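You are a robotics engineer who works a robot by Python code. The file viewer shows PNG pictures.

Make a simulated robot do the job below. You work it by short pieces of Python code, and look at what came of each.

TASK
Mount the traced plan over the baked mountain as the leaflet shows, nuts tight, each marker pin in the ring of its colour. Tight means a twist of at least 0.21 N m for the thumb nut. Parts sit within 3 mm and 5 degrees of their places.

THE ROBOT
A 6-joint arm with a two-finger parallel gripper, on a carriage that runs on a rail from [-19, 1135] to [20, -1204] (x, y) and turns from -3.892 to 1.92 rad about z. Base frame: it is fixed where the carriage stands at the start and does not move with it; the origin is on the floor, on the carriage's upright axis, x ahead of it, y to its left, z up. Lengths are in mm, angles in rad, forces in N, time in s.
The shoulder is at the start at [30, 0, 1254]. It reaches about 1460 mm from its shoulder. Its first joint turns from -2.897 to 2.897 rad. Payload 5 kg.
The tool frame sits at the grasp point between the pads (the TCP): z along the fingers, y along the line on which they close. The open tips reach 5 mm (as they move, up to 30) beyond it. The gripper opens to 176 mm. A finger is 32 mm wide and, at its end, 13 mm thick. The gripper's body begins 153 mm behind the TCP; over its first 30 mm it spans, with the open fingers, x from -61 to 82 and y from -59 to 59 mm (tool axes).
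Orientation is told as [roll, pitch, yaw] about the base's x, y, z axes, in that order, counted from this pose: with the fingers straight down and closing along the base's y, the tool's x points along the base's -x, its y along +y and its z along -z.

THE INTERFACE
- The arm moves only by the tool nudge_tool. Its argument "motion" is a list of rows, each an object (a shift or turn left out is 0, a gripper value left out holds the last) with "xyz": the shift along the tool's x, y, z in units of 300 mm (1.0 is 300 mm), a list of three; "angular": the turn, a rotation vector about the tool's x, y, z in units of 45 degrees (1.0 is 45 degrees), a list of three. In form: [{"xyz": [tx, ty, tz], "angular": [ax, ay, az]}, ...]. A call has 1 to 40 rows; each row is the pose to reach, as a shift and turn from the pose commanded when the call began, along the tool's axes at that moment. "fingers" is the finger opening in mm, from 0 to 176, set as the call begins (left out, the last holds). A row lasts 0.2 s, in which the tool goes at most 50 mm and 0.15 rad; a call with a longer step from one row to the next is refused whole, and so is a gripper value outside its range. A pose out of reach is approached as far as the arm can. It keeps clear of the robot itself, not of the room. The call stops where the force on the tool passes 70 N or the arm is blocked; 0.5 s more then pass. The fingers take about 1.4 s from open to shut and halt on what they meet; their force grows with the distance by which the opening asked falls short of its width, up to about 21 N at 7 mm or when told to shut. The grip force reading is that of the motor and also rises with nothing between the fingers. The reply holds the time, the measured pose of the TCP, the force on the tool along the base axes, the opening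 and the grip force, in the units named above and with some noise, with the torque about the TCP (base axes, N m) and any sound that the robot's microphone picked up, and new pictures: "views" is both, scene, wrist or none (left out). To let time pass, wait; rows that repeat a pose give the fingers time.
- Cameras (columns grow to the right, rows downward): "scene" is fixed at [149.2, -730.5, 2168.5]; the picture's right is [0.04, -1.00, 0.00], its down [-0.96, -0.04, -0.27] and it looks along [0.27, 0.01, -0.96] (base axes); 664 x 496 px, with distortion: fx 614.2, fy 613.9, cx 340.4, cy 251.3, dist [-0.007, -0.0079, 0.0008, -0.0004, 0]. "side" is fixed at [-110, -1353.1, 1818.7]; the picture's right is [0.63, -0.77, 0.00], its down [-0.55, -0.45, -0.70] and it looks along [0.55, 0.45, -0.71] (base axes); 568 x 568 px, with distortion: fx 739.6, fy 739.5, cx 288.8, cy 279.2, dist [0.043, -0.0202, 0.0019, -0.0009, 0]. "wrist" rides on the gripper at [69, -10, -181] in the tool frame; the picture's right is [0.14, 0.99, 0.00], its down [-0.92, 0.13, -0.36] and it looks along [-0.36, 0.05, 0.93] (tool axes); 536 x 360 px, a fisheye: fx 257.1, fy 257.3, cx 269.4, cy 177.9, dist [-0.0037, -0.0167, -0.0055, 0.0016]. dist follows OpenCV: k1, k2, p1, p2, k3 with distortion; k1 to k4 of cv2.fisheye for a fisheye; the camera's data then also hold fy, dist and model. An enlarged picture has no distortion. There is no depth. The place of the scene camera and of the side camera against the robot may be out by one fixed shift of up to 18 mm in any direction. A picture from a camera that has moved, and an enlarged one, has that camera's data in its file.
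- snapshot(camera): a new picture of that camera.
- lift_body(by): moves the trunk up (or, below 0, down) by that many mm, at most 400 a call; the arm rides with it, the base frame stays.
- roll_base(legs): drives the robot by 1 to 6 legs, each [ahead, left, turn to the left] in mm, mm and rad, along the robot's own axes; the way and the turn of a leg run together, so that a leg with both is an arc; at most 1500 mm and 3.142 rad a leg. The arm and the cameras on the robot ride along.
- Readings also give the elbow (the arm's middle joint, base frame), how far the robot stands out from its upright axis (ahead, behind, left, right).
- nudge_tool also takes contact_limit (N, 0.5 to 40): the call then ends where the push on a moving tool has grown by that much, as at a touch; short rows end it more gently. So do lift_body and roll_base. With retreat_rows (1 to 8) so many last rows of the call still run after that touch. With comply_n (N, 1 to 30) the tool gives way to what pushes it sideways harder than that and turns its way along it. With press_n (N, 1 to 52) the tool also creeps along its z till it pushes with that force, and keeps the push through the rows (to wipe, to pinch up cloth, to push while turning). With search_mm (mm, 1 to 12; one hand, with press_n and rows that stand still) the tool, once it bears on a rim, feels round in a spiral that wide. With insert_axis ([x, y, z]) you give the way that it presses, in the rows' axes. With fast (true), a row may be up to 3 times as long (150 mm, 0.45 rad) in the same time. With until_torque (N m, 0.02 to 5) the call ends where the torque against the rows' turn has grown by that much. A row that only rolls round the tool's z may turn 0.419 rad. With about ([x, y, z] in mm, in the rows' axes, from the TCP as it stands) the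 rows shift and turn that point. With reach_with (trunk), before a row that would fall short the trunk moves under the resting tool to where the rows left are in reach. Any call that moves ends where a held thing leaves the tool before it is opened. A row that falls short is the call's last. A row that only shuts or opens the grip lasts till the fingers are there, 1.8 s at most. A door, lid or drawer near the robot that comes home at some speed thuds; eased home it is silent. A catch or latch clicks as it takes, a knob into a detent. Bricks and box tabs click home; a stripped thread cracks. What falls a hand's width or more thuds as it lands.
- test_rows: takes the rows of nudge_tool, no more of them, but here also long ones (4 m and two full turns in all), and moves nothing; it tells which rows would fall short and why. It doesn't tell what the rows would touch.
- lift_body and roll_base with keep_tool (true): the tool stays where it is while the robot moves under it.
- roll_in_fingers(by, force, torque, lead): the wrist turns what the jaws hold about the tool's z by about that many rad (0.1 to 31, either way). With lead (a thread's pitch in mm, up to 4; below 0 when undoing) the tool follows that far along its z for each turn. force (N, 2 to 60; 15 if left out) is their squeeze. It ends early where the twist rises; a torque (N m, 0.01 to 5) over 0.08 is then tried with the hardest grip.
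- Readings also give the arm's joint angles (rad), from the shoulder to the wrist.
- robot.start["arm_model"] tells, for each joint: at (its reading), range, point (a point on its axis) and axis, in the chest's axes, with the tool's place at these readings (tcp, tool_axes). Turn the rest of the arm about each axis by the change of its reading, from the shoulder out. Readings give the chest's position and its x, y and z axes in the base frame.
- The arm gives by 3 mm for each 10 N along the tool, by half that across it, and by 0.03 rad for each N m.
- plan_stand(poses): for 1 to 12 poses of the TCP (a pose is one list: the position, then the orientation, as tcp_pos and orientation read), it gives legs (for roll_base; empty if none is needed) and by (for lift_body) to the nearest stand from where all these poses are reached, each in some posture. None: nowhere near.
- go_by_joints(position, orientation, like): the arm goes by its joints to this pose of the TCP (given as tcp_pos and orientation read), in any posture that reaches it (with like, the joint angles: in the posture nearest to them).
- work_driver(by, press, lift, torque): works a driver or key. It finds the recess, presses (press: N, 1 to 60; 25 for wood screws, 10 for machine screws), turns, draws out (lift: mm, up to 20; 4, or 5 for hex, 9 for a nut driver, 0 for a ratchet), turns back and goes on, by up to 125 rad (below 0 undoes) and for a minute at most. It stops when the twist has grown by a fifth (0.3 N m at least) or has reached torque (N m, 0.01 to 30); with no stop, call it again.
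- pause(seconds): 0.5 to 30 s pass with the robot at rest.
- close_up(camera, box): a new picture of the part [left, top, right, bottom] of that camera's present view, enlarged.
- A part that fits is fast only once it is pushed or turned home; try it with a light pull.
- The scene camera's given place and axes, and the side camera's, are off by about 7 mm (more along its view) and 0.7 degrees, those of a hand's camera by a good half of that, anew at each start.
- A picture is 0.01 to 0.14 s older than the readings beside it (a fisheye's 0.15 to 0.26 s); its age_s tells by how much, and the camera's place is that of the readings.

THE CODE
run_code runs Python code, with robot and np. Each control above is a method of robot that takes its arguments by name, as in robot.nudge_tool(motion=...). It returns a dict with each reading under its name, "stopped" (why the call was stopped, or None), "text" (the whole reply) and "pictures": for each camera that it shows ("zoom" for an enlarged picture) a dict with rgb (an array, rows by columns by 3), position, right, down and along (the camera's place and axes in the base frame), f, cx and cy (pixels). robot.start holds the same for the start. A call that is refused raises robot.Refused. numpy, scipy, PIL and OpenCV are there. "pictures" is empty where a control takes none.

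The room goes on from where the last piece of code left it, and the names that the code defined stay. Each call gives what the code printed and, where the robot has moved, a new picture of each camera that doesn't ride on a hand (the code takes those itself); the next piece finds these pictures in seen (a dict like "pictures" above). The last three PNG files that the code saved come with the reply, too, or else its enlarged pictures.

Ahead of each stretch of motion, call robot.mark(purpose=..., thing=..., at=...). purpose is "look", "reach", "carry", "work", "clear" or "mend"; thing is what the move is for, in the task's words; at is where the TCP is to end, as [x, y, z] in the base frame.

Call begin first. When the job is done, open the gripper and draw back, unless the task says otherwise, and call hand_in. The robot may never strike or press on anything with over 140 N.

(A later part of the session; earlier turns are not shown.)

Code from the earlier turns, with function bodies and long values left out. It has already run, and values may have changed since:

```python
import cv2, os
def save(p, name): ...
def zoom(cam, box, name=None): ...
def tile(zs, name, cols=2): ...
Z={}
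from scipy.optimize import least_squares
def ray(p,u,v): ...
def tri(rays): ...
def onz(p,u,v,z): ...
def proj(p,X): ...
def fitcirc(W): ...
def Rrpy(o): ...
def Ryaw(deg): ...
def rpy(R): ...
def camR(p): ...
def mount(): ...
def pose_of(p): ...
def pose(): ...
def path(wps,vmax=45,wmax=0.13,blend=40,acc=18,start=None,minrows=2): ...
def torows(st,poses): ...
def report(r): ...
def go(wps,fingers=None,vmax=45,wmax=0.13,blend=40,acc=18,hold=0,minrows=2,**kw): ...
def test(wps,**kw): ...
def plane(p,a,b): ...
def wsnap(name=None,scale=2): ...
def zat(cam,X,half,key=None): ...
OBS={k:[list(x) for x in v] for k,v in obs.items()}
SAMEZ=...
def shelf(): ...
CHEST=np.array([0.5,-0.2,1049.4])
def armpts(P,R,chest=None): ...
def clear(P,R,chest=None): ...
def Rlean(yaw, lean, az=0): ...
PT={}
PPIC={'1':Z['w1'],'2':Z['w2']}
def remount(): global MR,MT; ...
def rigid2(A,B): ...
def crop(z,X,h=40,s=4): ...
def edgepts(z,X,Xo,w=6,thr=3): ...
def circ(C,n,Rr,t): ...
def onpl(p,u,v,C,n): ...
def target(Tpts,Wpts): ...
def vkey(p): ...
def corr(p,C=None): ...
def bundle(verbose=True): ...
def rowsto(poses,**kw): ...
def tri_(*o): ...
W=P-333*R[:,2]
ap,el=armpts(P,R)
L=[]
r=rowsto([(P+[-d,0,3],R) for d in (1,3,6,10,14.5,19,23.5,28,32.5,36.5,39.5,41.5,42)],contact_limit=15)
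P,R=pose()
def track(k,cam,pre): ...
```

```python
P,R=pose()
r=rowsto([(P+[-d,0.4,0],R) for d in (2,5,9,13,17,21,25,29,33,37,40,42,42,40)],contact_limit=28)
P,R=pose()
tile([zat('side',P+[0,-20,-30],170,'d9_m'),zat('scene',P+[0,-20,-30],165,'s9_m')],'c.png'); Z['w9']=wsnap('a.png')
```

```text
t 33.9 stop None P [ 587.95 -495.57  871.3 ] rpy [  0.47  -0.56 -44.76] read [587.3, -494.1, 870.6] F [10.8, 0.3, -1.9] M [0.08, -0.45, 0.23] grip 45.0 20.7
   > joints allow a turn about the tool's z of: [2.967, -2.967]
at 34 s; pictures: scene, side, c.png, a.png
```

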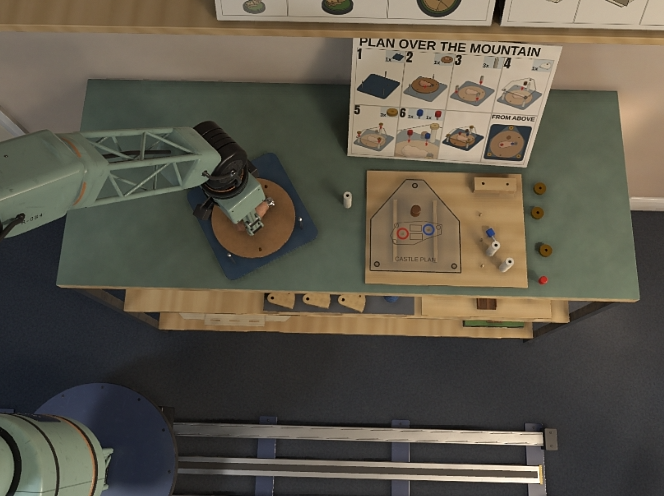

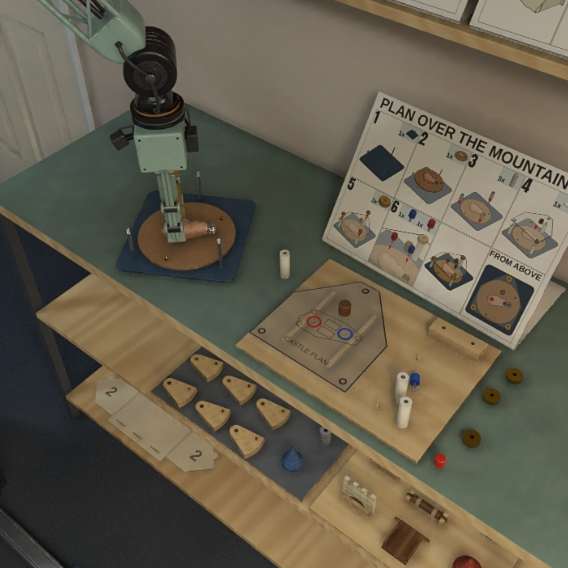

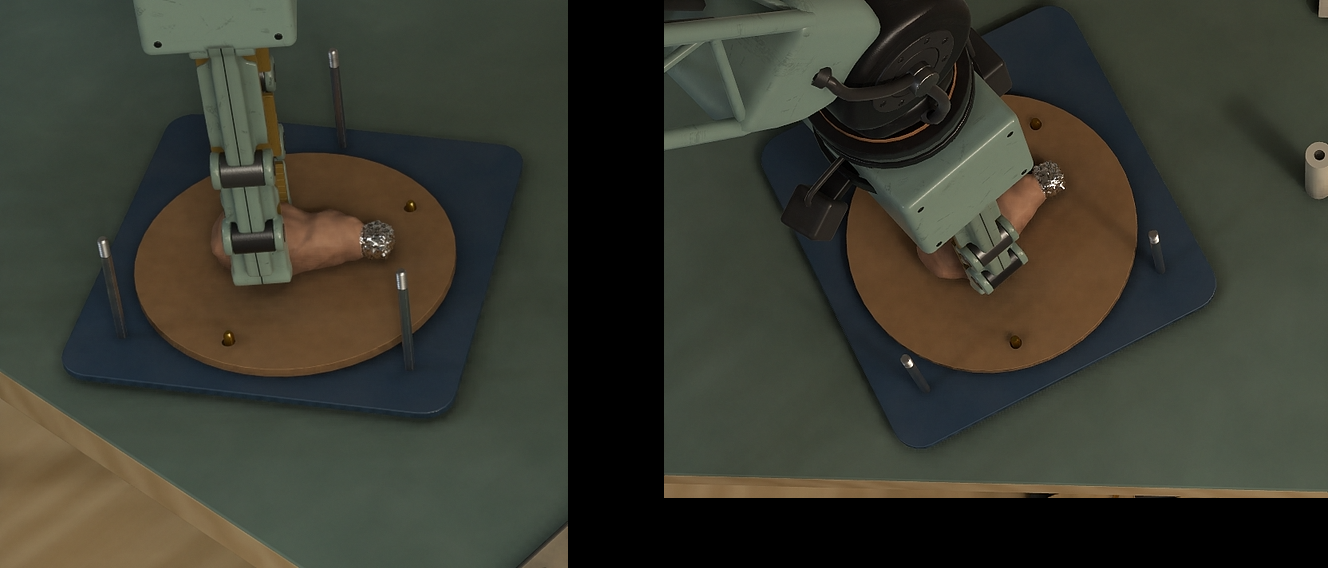

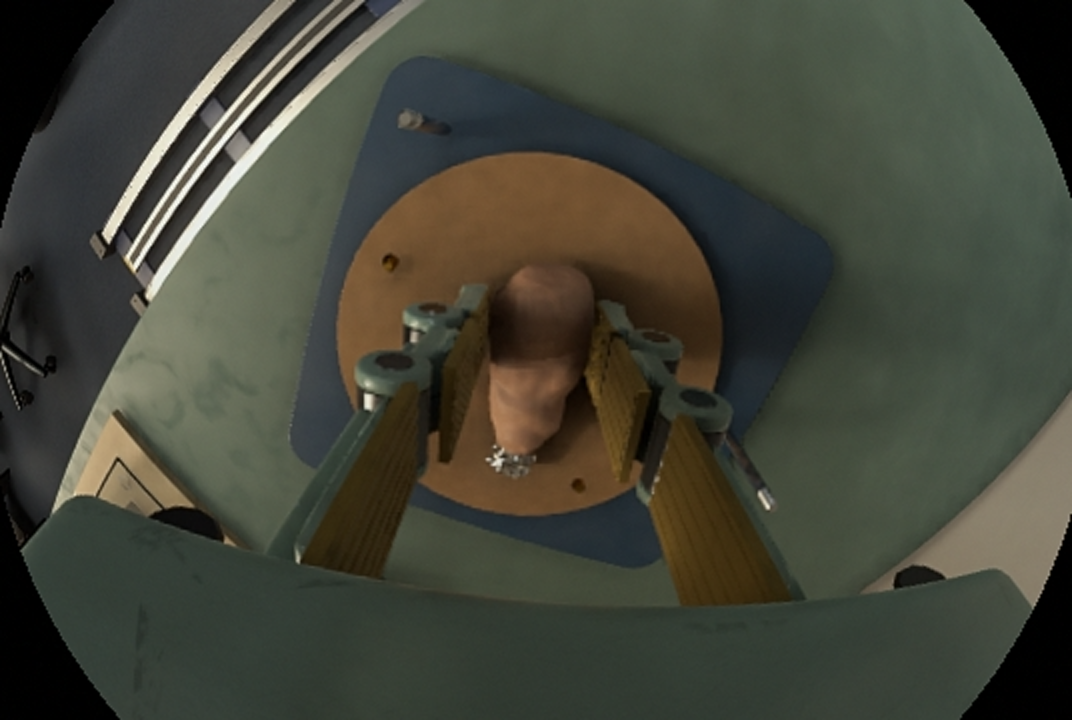

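```python
def go(wps,fingers=None,vmax=45,wmax=0.13,blend=40,acc=18,hold=0,minrows=2,wait=0,**kw):
    st,ps=path(wps,vmax,wmax,blend,acc,minrows=minrows)
    cl=[clear(p,R) for p,R in ps]
    assert all(c is not None for c in cl), 'out of reach'
    print('rows',len(ps),'min shelf clearance',min(c[0] for c in cl))
    assert min(c[0] for c in cl)>4, 'shelf'
    rows=torows(st,ps); rows=[{'xyz':[0,0,0],'angular':[0,0,0]}]*wait+rows+[rows[-1]]*hold
    if fingers is not None: kw['fingers']=fingers
    r=report(robot.nudge_tool(motion=rows,**kw)); CHEST[:]=r['chest position']; return r
P,R=pose(); s1=PT['sp1']; print(s1)
robot.mark(purpose='clear',thing='baked mountain',at=[P[0],P[1],925])
r=go([(P+[2,0,55],Ryaw(-45))],fingers=62,vmax=30,acc=12,wait=2)
robot.mark(purpose='reach',thing='spacer',at=[s1[0],s1[1],890])
r=go([([600,-545,962],Ryaw(-42)),([632,-675,960],Ryaw(-35)),([s1[0],s1[1],928],Ryaw(-35))],fingers=44,vmax=38,acc=12,blend=25,hold=3)
Z['w10']=wsnap('a.png'); PPIC['10']=Z['w10']; remount()
for k in 'ABC': PT['r'+k]=PT['rod%s_top'%k]+[-36,0,0]
def views(keys,tag,cams=('scene','side','wrist'),h=32,s=4,name='b.png',half={'scene':70,'side':70,'wrist':45}):
    L=[]
    for cam in cams:
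        for k in keys:
            z=crop(zat(cam,PT[k],half[cam]),PT[k],h,s); Z['%s%s_%s'%({'scene':'s','side':'d','wrist':'w'}[cam],tag,k)]=z; L.append(z)
    tile(L,name,len(keys))
views(['rA','rB','rC','sp1'],'10',h=40)
```

```text
[ 643.59 -718.91  879.3 ]
rows 5 min shelf clearance 97.1
t 36.5 stop None P [ 588.25 -493.91  925.16] rpy [ -0.66   0.56 -44.96] read [588.7, -493.3, 924.7] F [0.0, -0.7, 0.3] M [0.04, -0.01, 0.02] grip 61.6 0.0
   > joints allow a turn about the tool's z of: [2.793, -2.967]
rows 10 min shelf clearance 48.9
t 39.2 stop None P [ 639.96 -718.96  926.79] rpy [  0.17  -0.11 -35.21] read [640.2, -717.5, 926.8] F [0.3, 0.2, 0.9] M [0.0, -0.01, 0.02] grip 43.8 0.0
   > mean force: [-0.09, 0.05, -0.44]
   > joints allow a turn about the tool's z of: [3.142, -2.618]
at 39 s; pictures: scene, side, a.png, b.png
```

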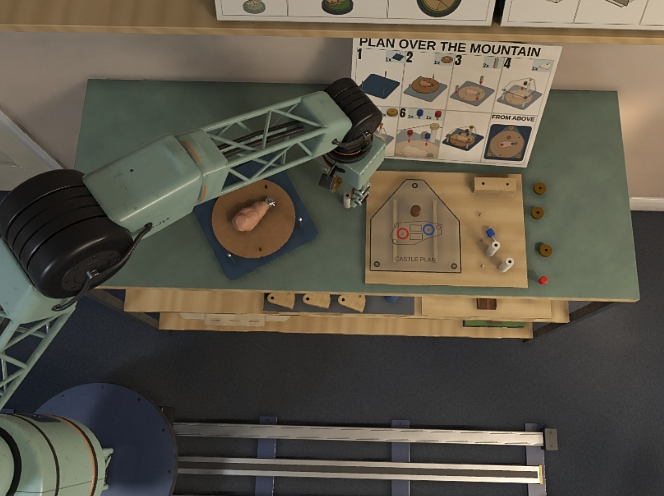

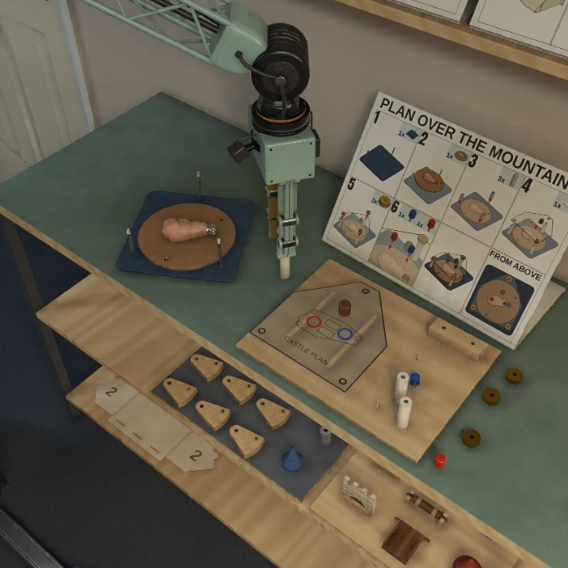

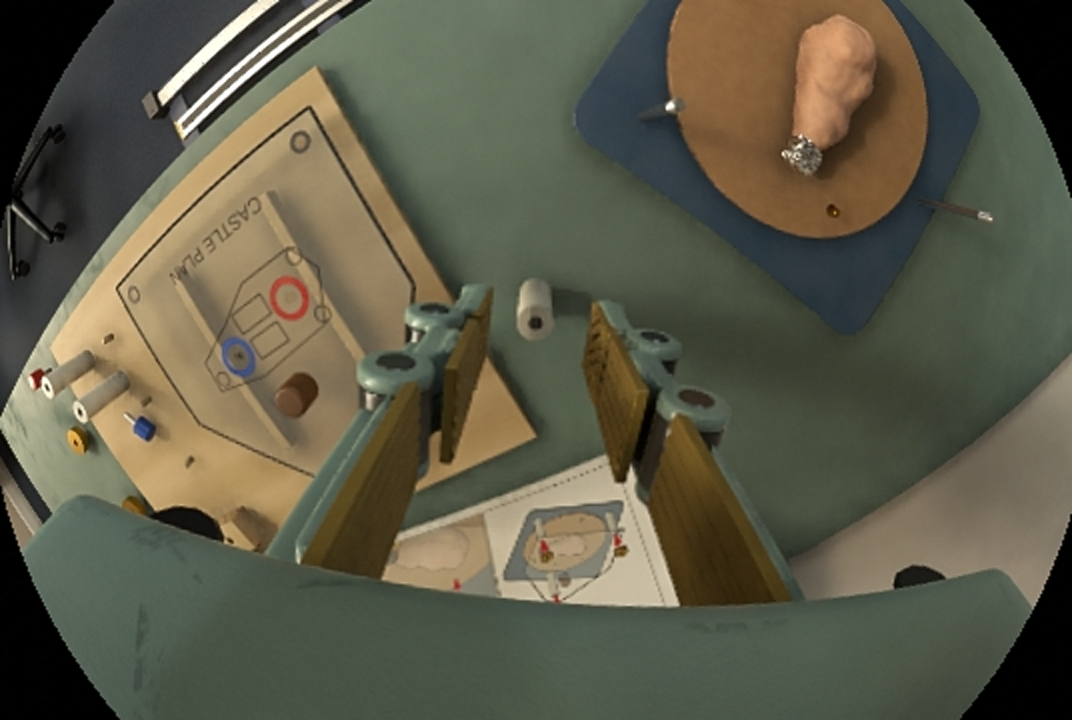

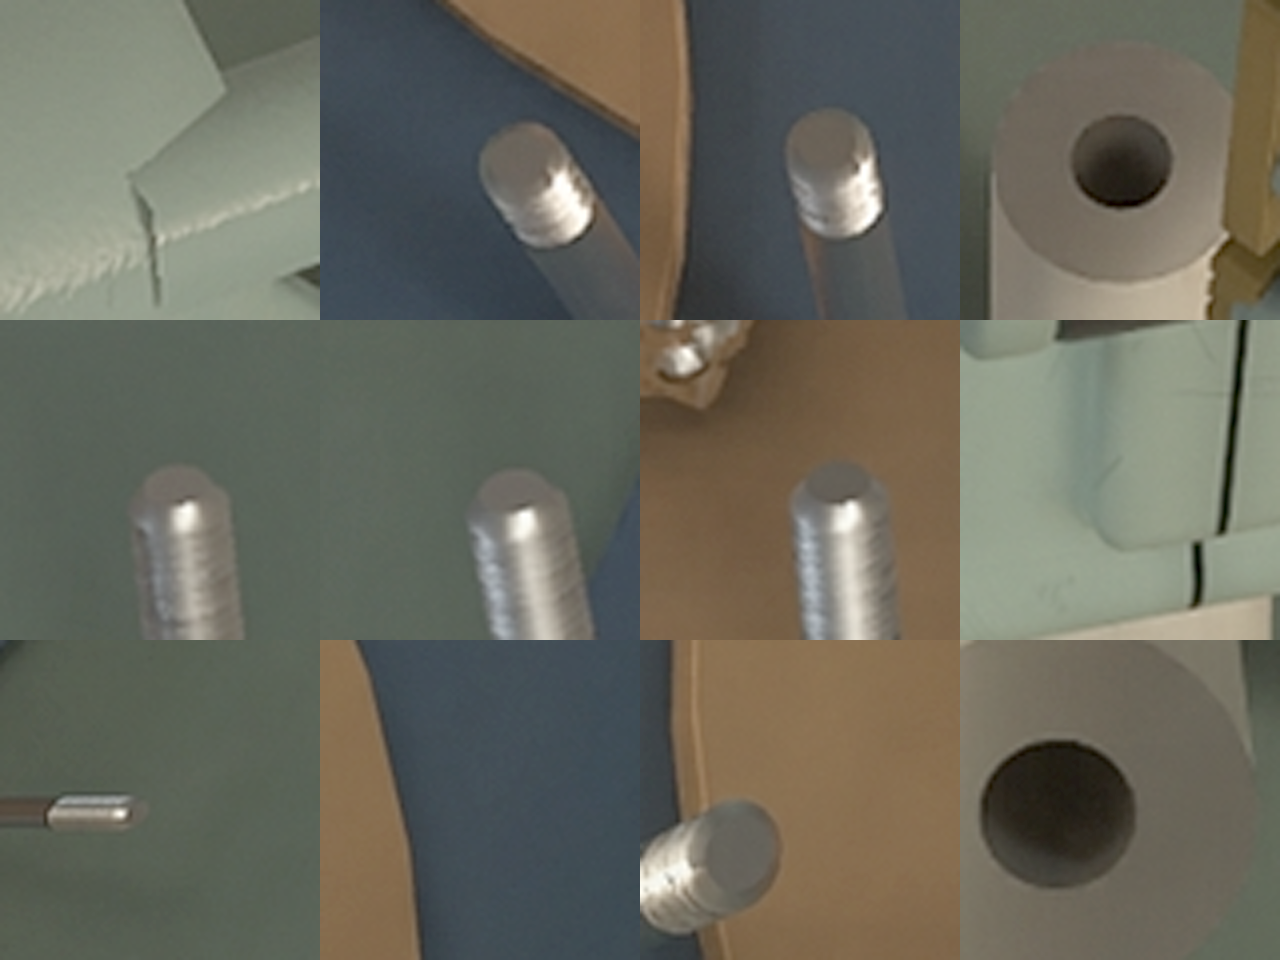

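```python
def addobs(keys,tag,picks,cams='sdw',size=320,sig=2.5):
    for i,c in enumerate(cams):
        for j,k in enumerate(keys):
            p=picks[i][j]
            if p is None: continue
            OBS.setdefault(k,[]).append(['%s%s_%s'%(c,tag,k),p[0]-size*j,p[1]-size*i,sig])
addobs(['rA','rB','rC','sp1'],'10',[[None,(519,155),(830,145),(1122,161)],[(179,486),(513,491),(839,484),None],[(136,809),None,(740,851),(1058,813)]])
SAMEZ[1]+=['rA','rB','rC']
views(['pA','pB','pC','pred','pblue','knob'],'10',h=48,s=3,half={'scene':70,'side':70,'wrist':70})
save(zat('wrist',[578,-1040,838],30,'w10_blue'),'a.png')
```

```text
at 39 s; pictures: b.png, a.png
```

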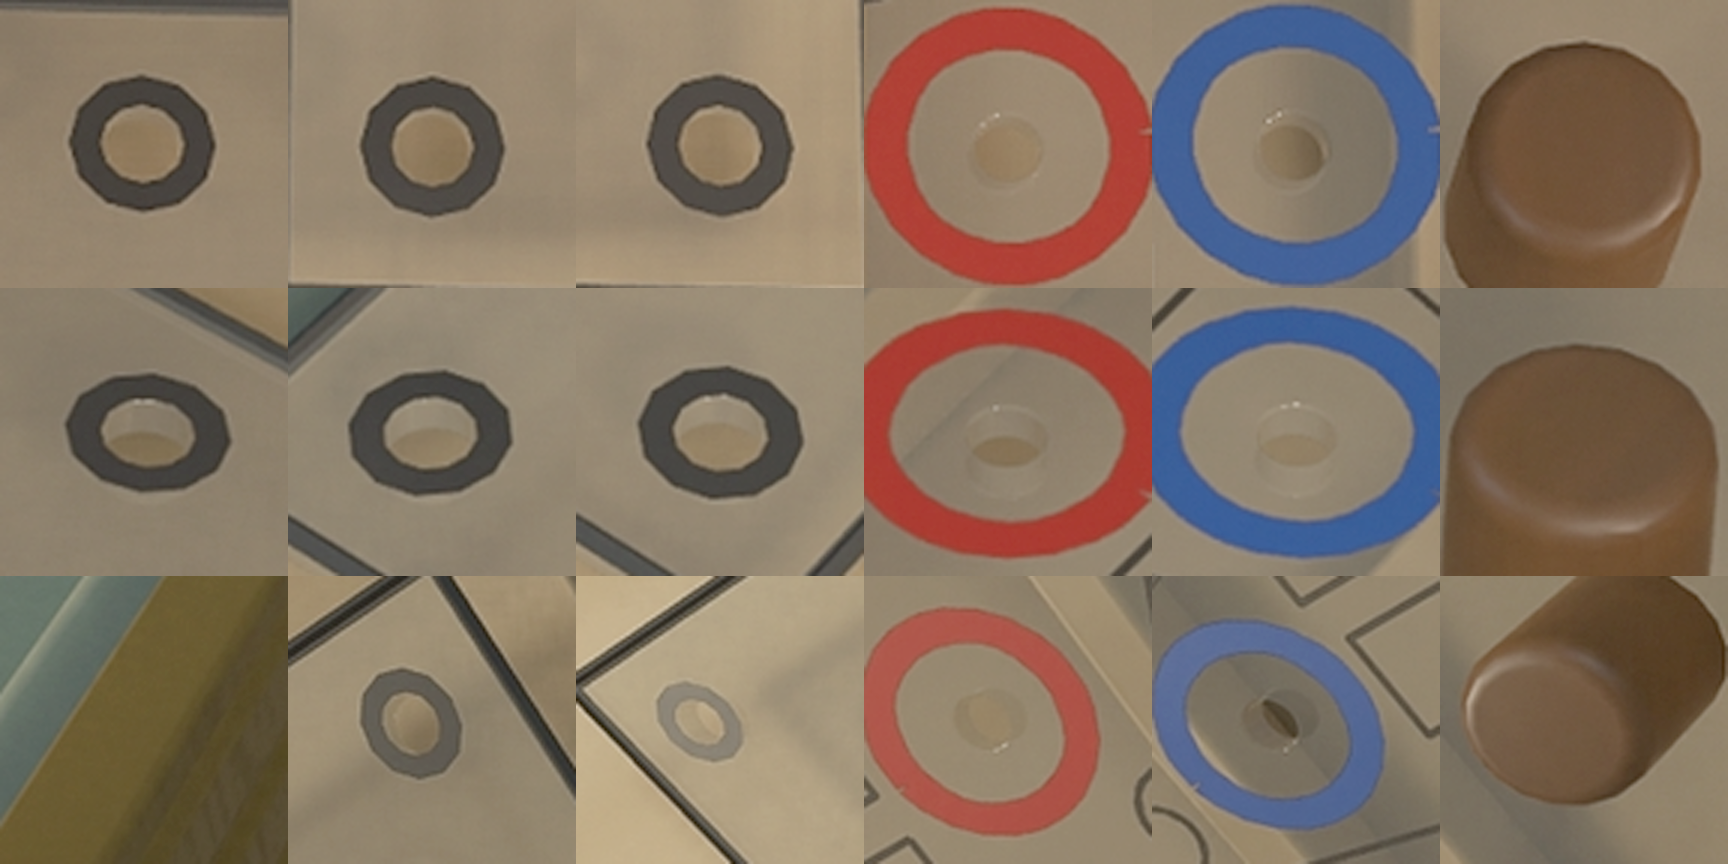

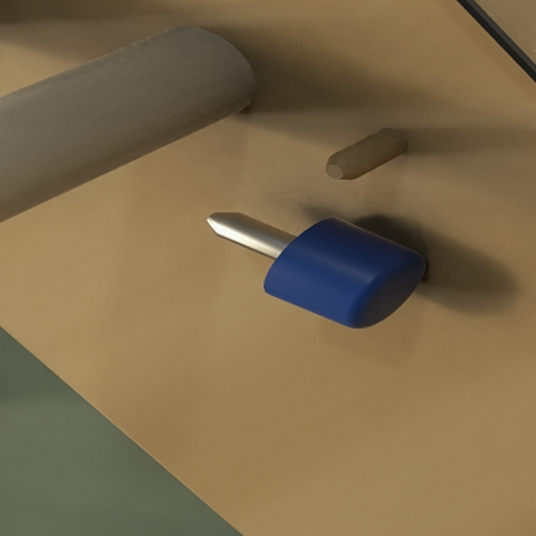

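```python
ks=['pA','pB','pC','pred','pblue','knob']
for k in ks: OBS[k]=[]
addobs(ks,'10',[[(142,143.5),(432.5,146),(720,145),(1009,146),(1295,145),(1584,143)],[(148,433),(430.5,432.5),(721,432.5),(1007,433),(1297,432),(1582,432)],[None,(411,723),(700,721.5),(981,721.5),(1268,724),(1545,733)]],size=288,sig=1.5)
for o in OBS['knob']: o[3]=4
bundle(['rA','rB','rC','sp1','sp2','sp3']+ks+['tipL1','tipL4','nut1','red','tray_c1']); print(shelf(),mount()[0])
```

```text
wrist [-0.38 -0.   -9.32 -6.15  1.8   4.58] +- [0.37 0.64 1.13 1.86 1.4  1.33]
last views [array([-0.11,  0.04, -0.05, -0.29, -0.92, -0.06]), array([ 0.18,  0.11,  0.04, -0.7 ,  1.1 , -0.06]), array([ 0.24, -0.01,  0.07,  0.11,  2.48, -0.76])]
sp1 [ 643.27 -720.72  878.81] sd [0.51 0.48 1.28] res [0.05 0.1  0.14 0.09 0.08]
pA [ 686.87 -873.26  844.87] sd [0.71 0.72 1.3 ] res [0.11 0.1 ]
pB [ 497.43 -791.41  844.9 ] sd [0.55 0.61 1.3 ] res [0.03 0.01 0.05]
pC [ 500.33 -961.63  844.89] sd [0.72 0.85 1.3 ] res [0.04 0.05 0.22]
pred [ 570.4  -847.22  844.91] sd [0.61 0.67 1.3 ] res [0.07 0.09 0.08]
pblue [ 582.36 -905.06  844.91] sd [0.67 0.76 1.3 ] res [0.08 0.09 0.16]
knob [ 621.7  -874.3   866.77] sd [0.73 0.75 1.4 ] res [0.32 0.31 0.64]
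sp2 [  539.81 -1044.87   886.61] sd [0.91 1.   1.49] res [0.1  0.08]
sp3 [  504.33 -1073.73   886.6 ] sd [0.93 1.05 1.49] res [0.12 0.08]
nut1 [  697.77 -1163.63   833.56] sd [1.13 1.19 1.52] res [0.13 0.12]
red [  476.46 -1156.09   852.76] sd [0.94 1.16 1.45] res [0.09 0.04]
tray_c1 [  732.84 -1122.58   827.38] sd [1.12 1.14 1.45] res [0.59 0.52]
rB [ 491.3  -473.22  902.91] sd [0.32 0.35 1.21] res [0.13 0.12]
rC [ 577.92 -619.92  902.91] sd [0.38 0.39 1.22] res [0.09 0.05 0.05]
rA [ 696.34 -450.63  902.9 ] sd [0.43 0.42 1.21] res [0.04 0.72]
tipL1 [ 16.13 -35.73  26.15] sd [0.4  0.26 1.31] res [0.72 0.24 0.13]
tipL4 [ 16.2  -38.2   27.14] sd [0.41 0.3  1.33] res [0.53 0.07]
[array([ 724.26, -200.  , 1328.8 ]), array([ 729.22, -450.  , 1327.77]), array([  743.3 , -1160.  ,  1324.83])] [  69.42   -9.54 -181.41]
at 39 s; pictures: none, as the robot has not moved
```

```python
EST=[None]
def go(wps,fingers=None,vmax=45,wmax=0.13,blend=40,acc=18,hold=0,minrows=2,wait=0,**kw):
    st,ps=path(wps,vmax,wmax,blend,acc,minrows=minrows,start=EST[0])
    cl=[clear(p,R) for p,R in ps]
    assert all(c is not None for c in cl), 'out of reach'
    print('rows',len(ps),'min shelf clearance',min(c[0] for c in cl))
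    assert min(c[0] for c in cl)>4, 'shelf'
    rows=torows(st,ps); rows=[{'xyz':[0,0,0],'angular':[0,0,0]}]*wait+rows+[rows[-1]]*hold
    if fingers is not None: kw['fingers']=fingers
    r=report(robot.nudge_tool(motion=rows,**kw)); CHEST[:]=r['chest position']
    EST[0]=None if (hold>=2 or r['stopped']) else ps[-1]
    return r
def rowsto(poses,**kw):
    r=report(robot.nudge_tool(motion=torows(EST[0] or pose(),[(np.array(p,float),R) for p,R in poses]),**kw)); EST[0]=None; CHEST[:]=r['chest position']; return r
def grip(w):
    return report(robot.nudge_tool(motion=[{'xyz':[0,0,0],'angular':[0,0,0]}],fingers=w))
s1=PT['sp1']
robot.mark(purpose='reach',thing='spacer',at=[s1[0],s1[1],892.5])
r=go([([s1[0],s1[1],915],Ryaw(-35)),([s1[0],s1[1],892.5],Ryaw(-35))],fingers=34,vmax=14,acc=6,blend=8)
r=grip(0)
Z['w11']=wsnap(); P,R=pose()
tile([zat('wrist',s1-[0,0,20],35,'w11_s'),zat('side',s1,70,'d11_s')],'a.png')
```

```text
rows 5 min shelf clearance 60.3
t 40.8 stop None P [ 644.58 -721.67  893.33] rpy [ -0.13   0.28 -35.14] read [645.4, -719.5, 892.9] F [1.0, 0.1, 1.3] M [0.04, 0.07, -0.03] grip 33.6 0.0
   > joints allow a turn about the tool's z of: [3.142, -2.618]
t 41.5 stop None P [ 644.78 -721.6   892.85] rpy [ -0.15   0.35 -35.14] read [645.7, -719.3, 892.4] F [-0.8, -0.3, 0.2] M [-0.01, -0.02, -0.04] grip 17.9 20.3
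   > mean force: [0.08, 0.04, 0.02]
   > joints allow a turn about the tool's z of: [3.142, -2.618]
at 42 s; pictures: scene, side, a.png
```

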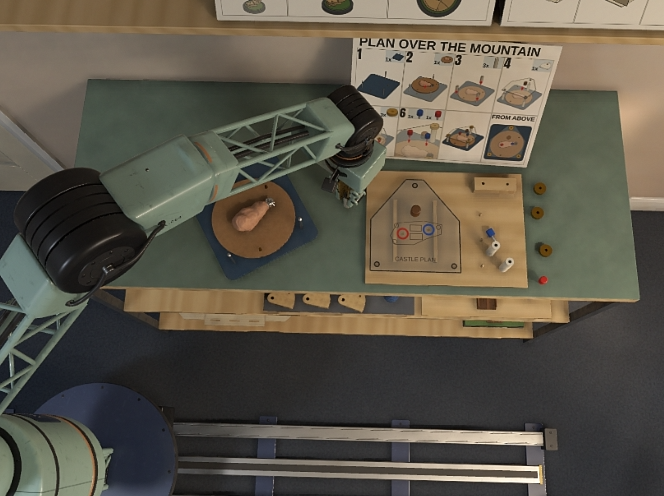

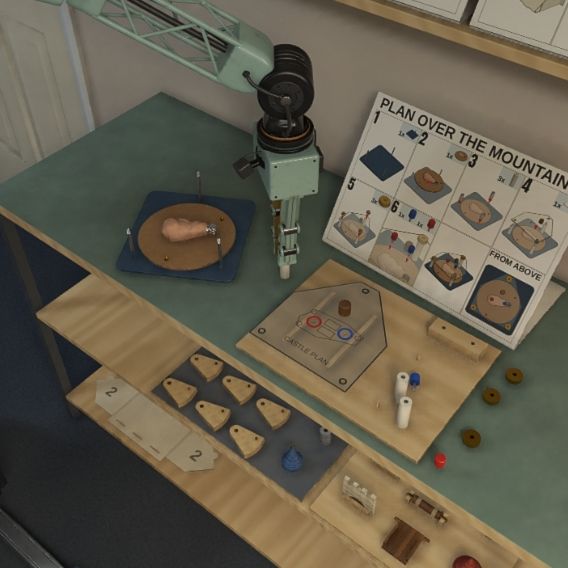

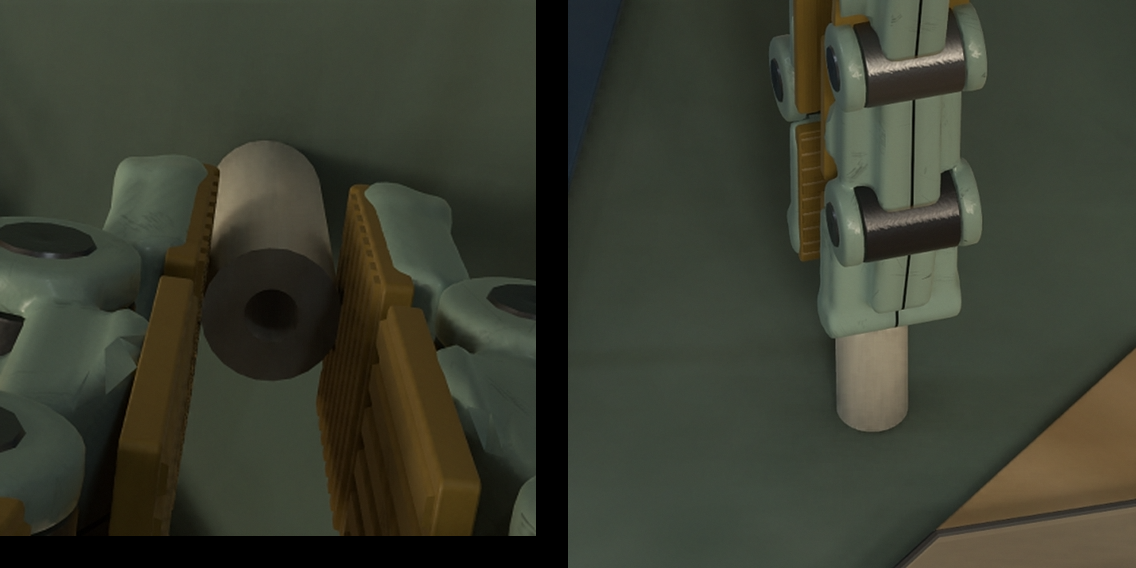

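```python
def fitring(items,C,Rr,n=(0,0,1),fitR=False,zsig=1.5,ws=(9,4,2.5),draw=None,thr=2):
    """items: (view key, part) with part 'near','far','all'; returns centre (and radius)"""
    n=np.array(n,float); t=np.linspace(0,2*np.pi,72,endpoint=False); x=np.r_[C,Rr].astype(float); C0=np.array(C,float)
    for w in ws:
        E=[];Q={}
        for k,part in items:
            X=circ(x[:3],n,x[3],t); v=(Z[k]['position']-x[:3]); v=v-n*(v@n); v/=np.linalg.norm(v); cs=(X-x[:3])@v/x[3]
            m=cs>0.05 if part=='near' else cs<-0.05 if part=='far' else np.ones(len(t),bool)
            c=corr(Z[k]); e=edgepts(Z[k],X[m],x[:3]+(X[m]-x[:3])*1.01,w*(2 if Z[k]['cam']=='wrist' else 1),thr); Q[k]=[q for i,q in e]; E+=[ray(c,*q) for i,q in e]
        O=np.array([e[0] for e in E]); D=np.array([e[1] for e in E])
        def fr(x):
            s=((x[:3]-O)@n)/(D@n); return np.r_[np.linalg.norm(O+D*s[:,None]-x[:3],axis=1)-x[3],(x[:3]-C0)@n/zsig*0.3,(x[3]-Rr)*(0.05 if fitR else 30)]
        s=least_squares(fr,x,loss='soft_l1',f_scale=0.15); x=s.x
    if draw is not None:
        for k,part in items:
            im=draw.setdefault(k,np.ascontiguousarray((255*(np.asarray(Z[k]['rgb'])/255.)**0.7).astype(np.uint8)))
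            for q in proj(corr(Z[k]),circ(x[:3],n,x[3],t[::2])): cv2.circle(im,tuple(np.round(q).astype(int).tolist()),1,(255,0,0),-1)
    print('ring',x,'n',len(E),'med',round(float(np.median(abs(s.fun))),3)); return x[:3],x[3]
D={}
top,rs=fitring([('w11_s','all')],onz(corr(Z['w11_s']),271,313,878.8),9.3,fitR=True,zsig=0.01,draw=D)
bot,_=fitring([('w11_s','near'),('d11_s','near')],top-[0,0,58.5],rs,draw=D)
P,R=pose(); ST=R.T@(top-P); SB=R.T@(bot-P); print(ST,SB)
tile(list(D.values()),'a.png')
```

```text
ring [ 644.06 -720.59  878.8     9.  ] n 66 med 0.042
ring [ 643.36 -720.92  820.97    8.99] n 66 med 0.245
[ 1.09  0.45 14.06] [ 1.12 -0.07 71.89]
at 42 s; pictures: a.png
```

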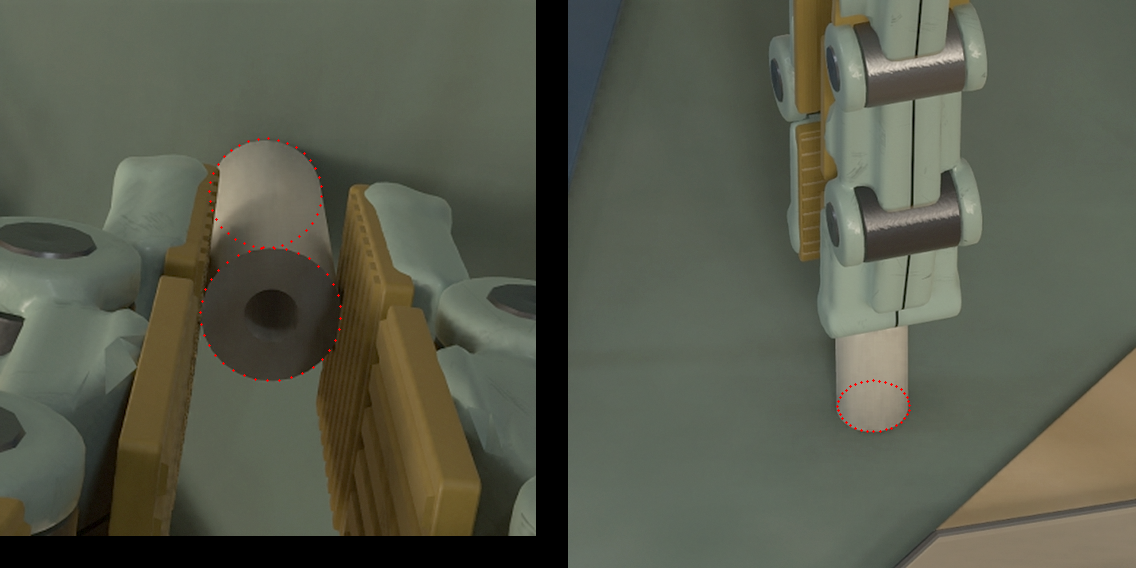

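```python
Rt=Ryaw(-35); T=PT['rC']+[0,0,6]-Rt@SB
robot.mark(purpose='carry',thing='spacer',at=[T[0],T[1],901])
r=go([(P+[0,0,25],Rt),([T[0]+25,T[1]-38,T[2]+10],Rt),(T+[0,0,8],Rt),(T,Rt)],vmax=28,acc=7,blend=18,hold=3)
def spacercheck(tag,rod,cams='dsw'):
    P,R=pose(); b=P+R@SB; D={}
    zat('side',b,60,'d'+tag); zat('scene',b,70,'s'+tag); zat('wrist',b+[0,0,30],35,'w'+tag)
    print('predicted offset',b-PT[rod])
    out={}
    for c in cams:
        out[c]=fitring([(c+tag,'near')],b,9,zsig=0.01,draw=D)[0]-PT[rod]; print(c,out[c])
    tile(list(D.values()),'a.png',3); return out
o=spacercheck('12','rC')
```

```text
rows 11 min shelf clearance 57.3
t 44.4 stop None P [ 581.65 -619.83  981.97] rpy [ -0.06   0.51 -35.1 ] read [581.7, -619.1, 981.9] F [-0.3, -0.5, 0.0] M [-0.02, -0.01, 0.0] grip 17.9 20.7
   > mean force: [0.41, 0.11, 0.15]
   > joints allow a turn about the tool's z of: [3.142, -2.793]
predicted offset [2.2  0.99 7.19]
ring [ 580.   -619.97  910.1     9.  ] n 35 med 0.002
d [ 2.08 -0.05  7.19]
ring [ 579.95 -620.02  910.1     9.  ] n 34 med 0.036
s [ 2.02 -0.1   7.19]
ring [ 580.31 -619.12  910.1     9.  ] n 31 med 0.041
w [2.38 0.79 7.19]
at 44 s; pictures: scene, side, a.png
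```

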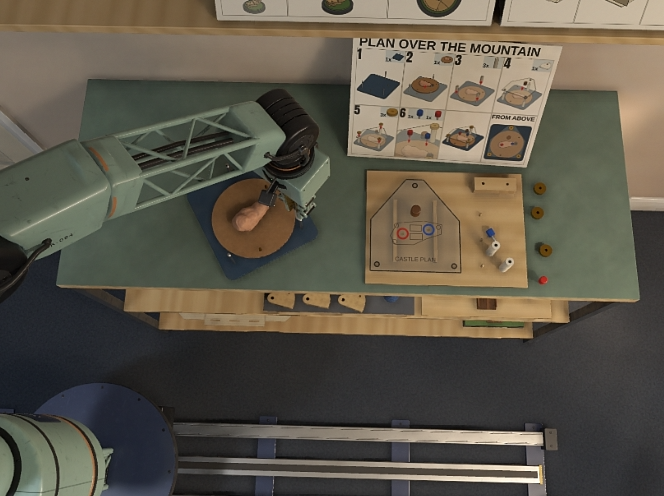

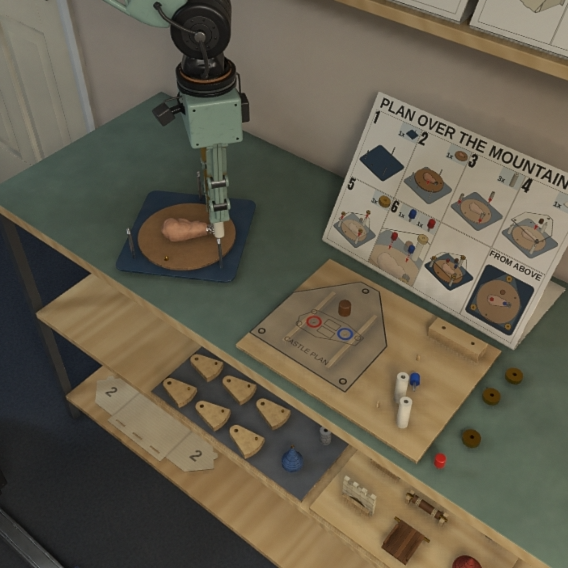

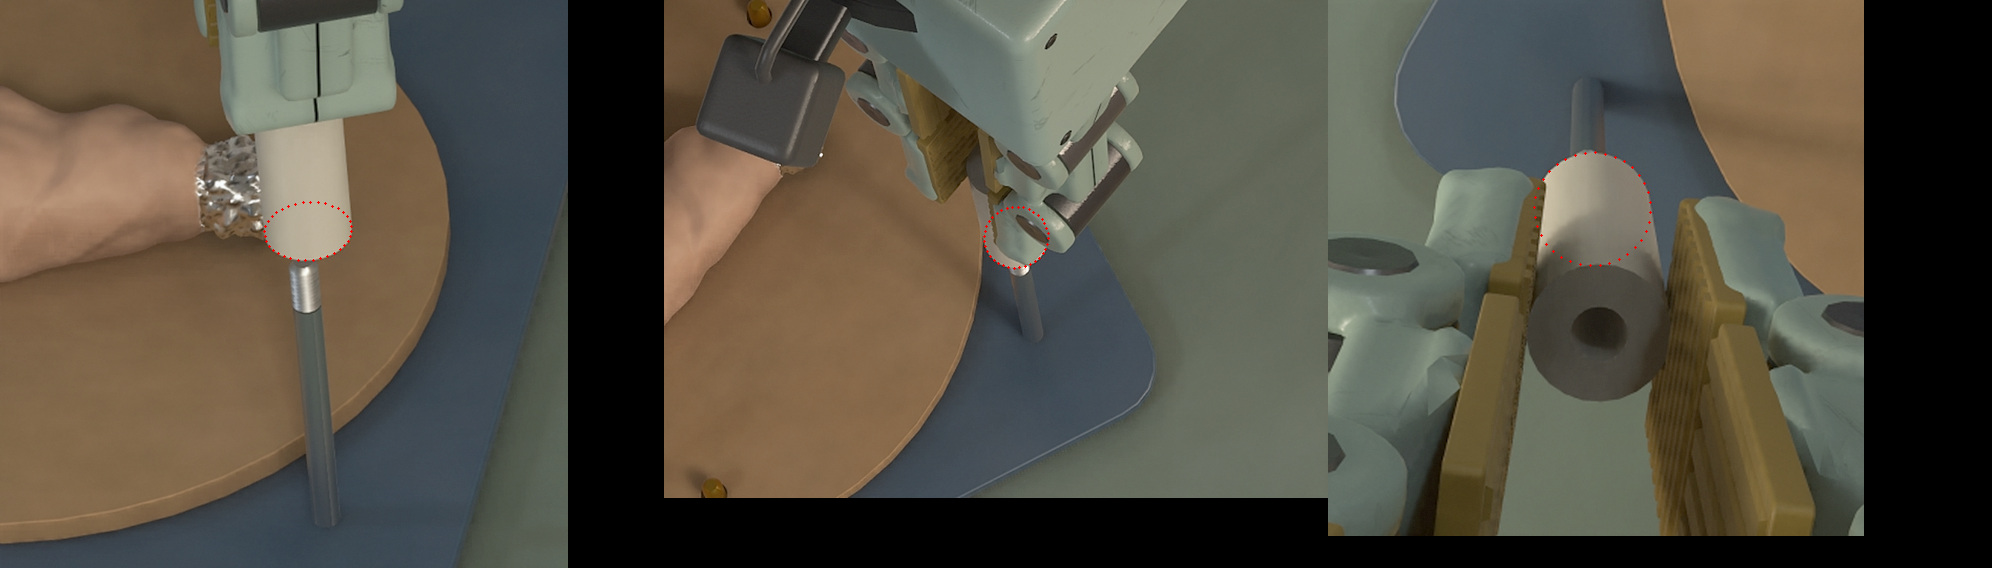

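```python
def slideon(rod,off,Rt,zend=828.3,lim=8):
    P,R=pose(); sb=R.T@(PT[rod]+off-P); x,y,z=PT[rod]
    zs=[z+4,z+2,z-0.5,z-3.5,z-7.5]+list(np.linspace(z-12.4,zend+3,13))+[zend+1,zend]
    return rowsto([(np.array([x,y,q])-Rt@sb,Rt) for q in zs],contact_limit=lim)
r=slideon('rC',np.array([2.1,0.1,7.19]),Rt)
P,R=pose(); print(P+R@SB)
tile([zat('side',PT['rC']-[0,0,35],70),zat('wrist',P+R@[0,0,30],35)],'a.png')
```

```text
t 48.7 stop None P [ 577.79 -620.65  899.05] rpy [ -0.14  -0.14 -35.12] read [579.0, -620.6, 899.7] F [-0.1, -0.7, 1.8] M [-0.02, -0.01, 0.01] grip 17.9 20.4
   > joints allow a turn about the tool's z of: [3.142, -2.793]
[ 576.88 -620.31  827.16]
at 49 s; pictures: scene, side, a.png
```

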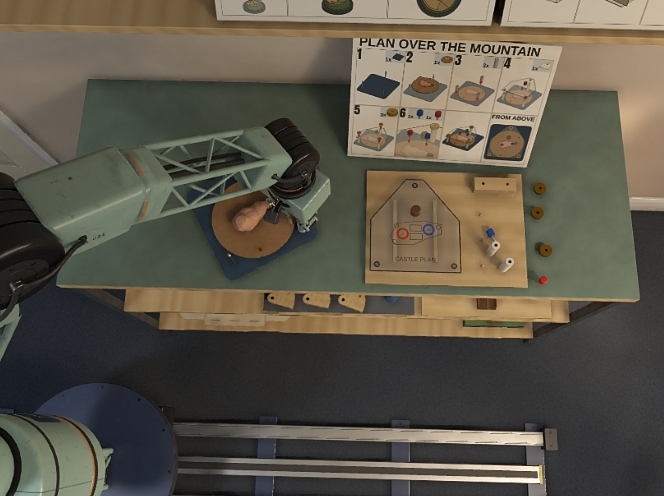

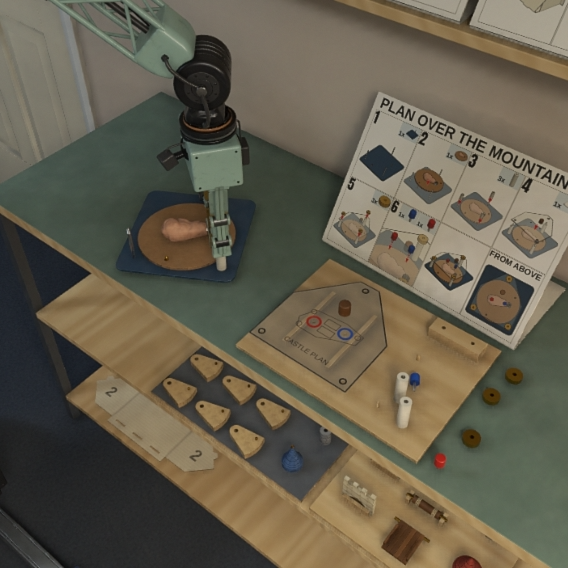

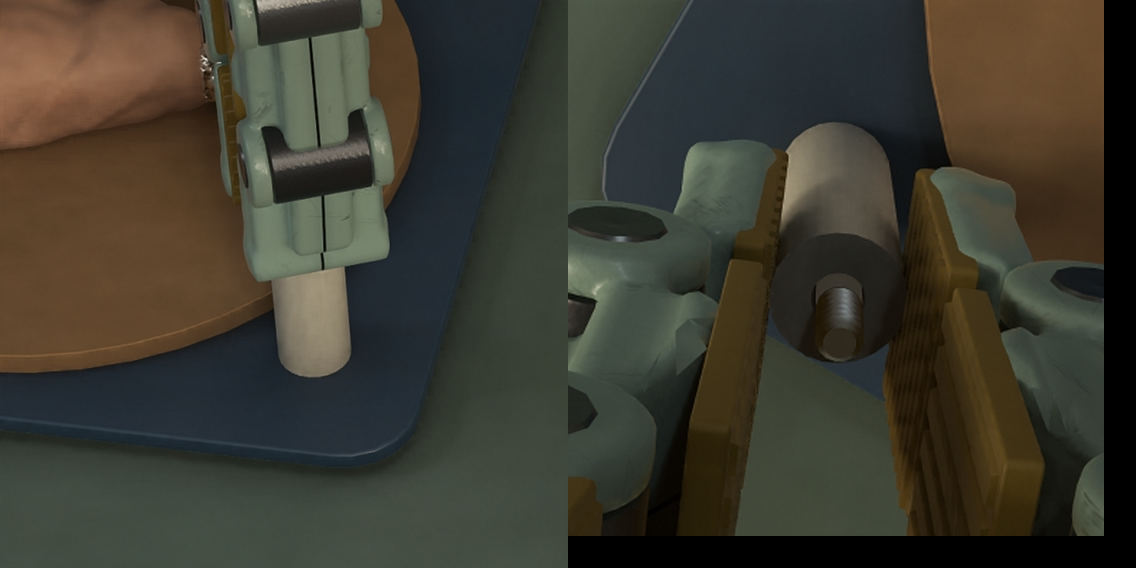

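```python
P,R=pose()
robot.mark(purpose='clear',thing='spacer',at=[P[0],P[1],958])
r=go([([P[0],P[1],958],Rt)],fingers=40,vmax=28,acc=12,wait=1)
s2=PT['sp2']
robot.mark(purpose='reach',thing='spacer',at=[s2[0],s2[1],900])
r=report(robot.roll_base(legs=[[0,-400,0]])); EST[0]=None; CHEST[:]=r['chest position']; print(r['text'])
for l in (0,8,10,12,15): print(l,[clear([696-72*np.sin(np.radians(l))*0,-451,z],Rlean(0,l)) for z in (933,981,992)])
```

```text
rows 5 min shelf clearance 101.0
t 50.8 stop None P [ 578.3  -620.6   959.22] rpy [  0.26  -0.07 -35.15] read [579.1, -620.0, 959.7] F [-0.2, 0.3, -0.5] M [-0.01, 0.0, 0.03] grip 39.8 0.0
   > joints allow a turn about the tool's z of: [3.142, -2.618]
t 53.5 stop None P [  587.66 -1009.37   959.13] rpy [  0.23  -0.08 -34.84] read [588.3, -1007.5, 959.0] F [-0.1, 0.4, -0.1] M [0.01, 0.01, -0.02] grip 39.8 0.0
clock: 53.5
tcp_pos: [588.3, -1007.5, 959.0]
orientation: [0.006, 0.0, -0.609]
contact_force: [-0.1, 0.4, -0.1]
moment: [0.01, 0.01, -0.02]
grip_width: 39.8
gripper_force: 0.0
joint angles: [0.848, 0.646, 0.0, 1.578, 0.005, 0.92, -0.237]
elbow: [321.4, -706.6, 1544.3]
trunk travel left (down, up): [-17.0, 333.0]
robot x, y, heading: [3.8, -390.3, 0.006]
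stands out: [648.0, 247.0, 1759.0, 1045.0]
chest position: [7.5, -391.4, 1050.3]
chest axes: [[1.0, 0.0045, 0.0], [-0.0045, 1.0, 0.0], [0.0, 0.0, 1.0]]
0 [(24.2, 51.9), (-5.5, 46.7), (-8.6, 45.5)]
8 [(59.3, 55.2), (37.0, 49.7), (35.5, 48.4)]
10 [(69.3, 56.1), (48.5, 50.5), (47.0, 49.2)]
12 [(79.9, 57.1), (60.0, 51.4), (58.4, 50.1)]
15 [(96.0, 58.6), (77.3, 52.7), (75.5, 51.4)]
at 54 s; pictures: scene, side
```

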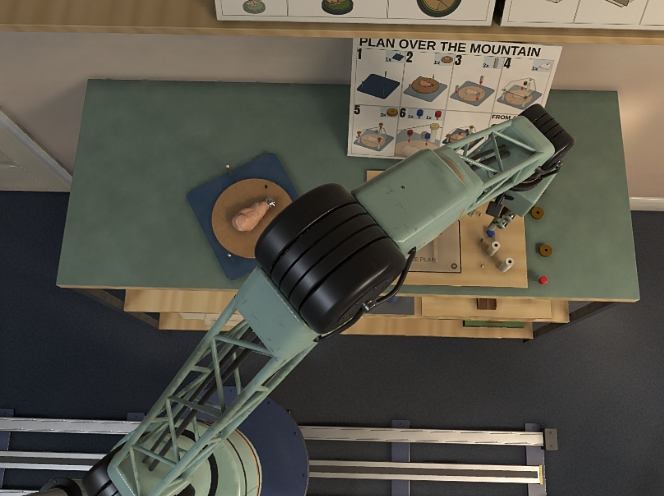

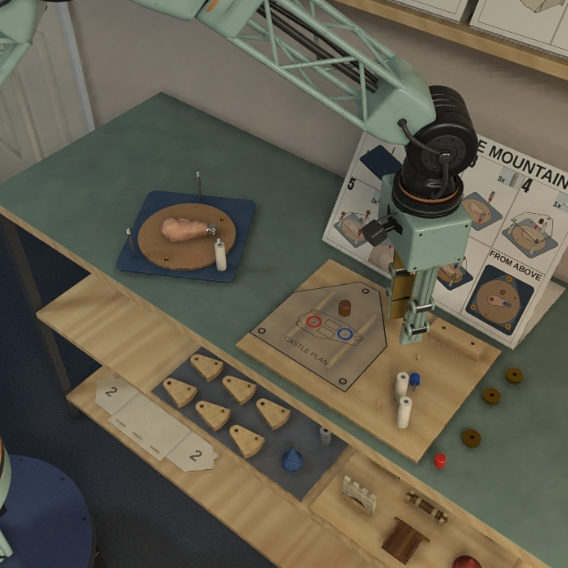

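```python
Rg=Rlean(20,8,20); G=s2-[0,0,10]-Rg@[0,0,20]
r=go([(G+[0,0,38],Rg)],vmax=30,wmax=0.14,acc=12,hold=3)
Z['w13']=wsnap('a.png'); PPIC['13']=Z['w13']; remount()
views(['sp2','sp3','nut1','nut2','nut3','pC'],'13',h=48,s=3,half={'scene':70,'side':70,'wrist':70})
tile([zat('wrist',[578,-1040,838],35,'w13_blue'),zat('wrist',PT['red']-[0,0,12],35,'w13_red')],'c.png')
```

```text
rows 10 min shelf clearance 102.6
t 56.2 stop None P [  539.55 -1044.98   934.55] rpy [-0.06 -7.78 19.81] read [539.7, -1044.9, 935.4] F [0.4, 0.7, 1.6] M [0.0, 0.02, 0.01] grip 39.8 0.0
   > mean force: [0.11, -0.27, -0.38]
   > joints allow a turn about the tool's z of: [4.363, -1.571]
at 56 s; pictures: scene, side, a.png, b.png, c.png
```

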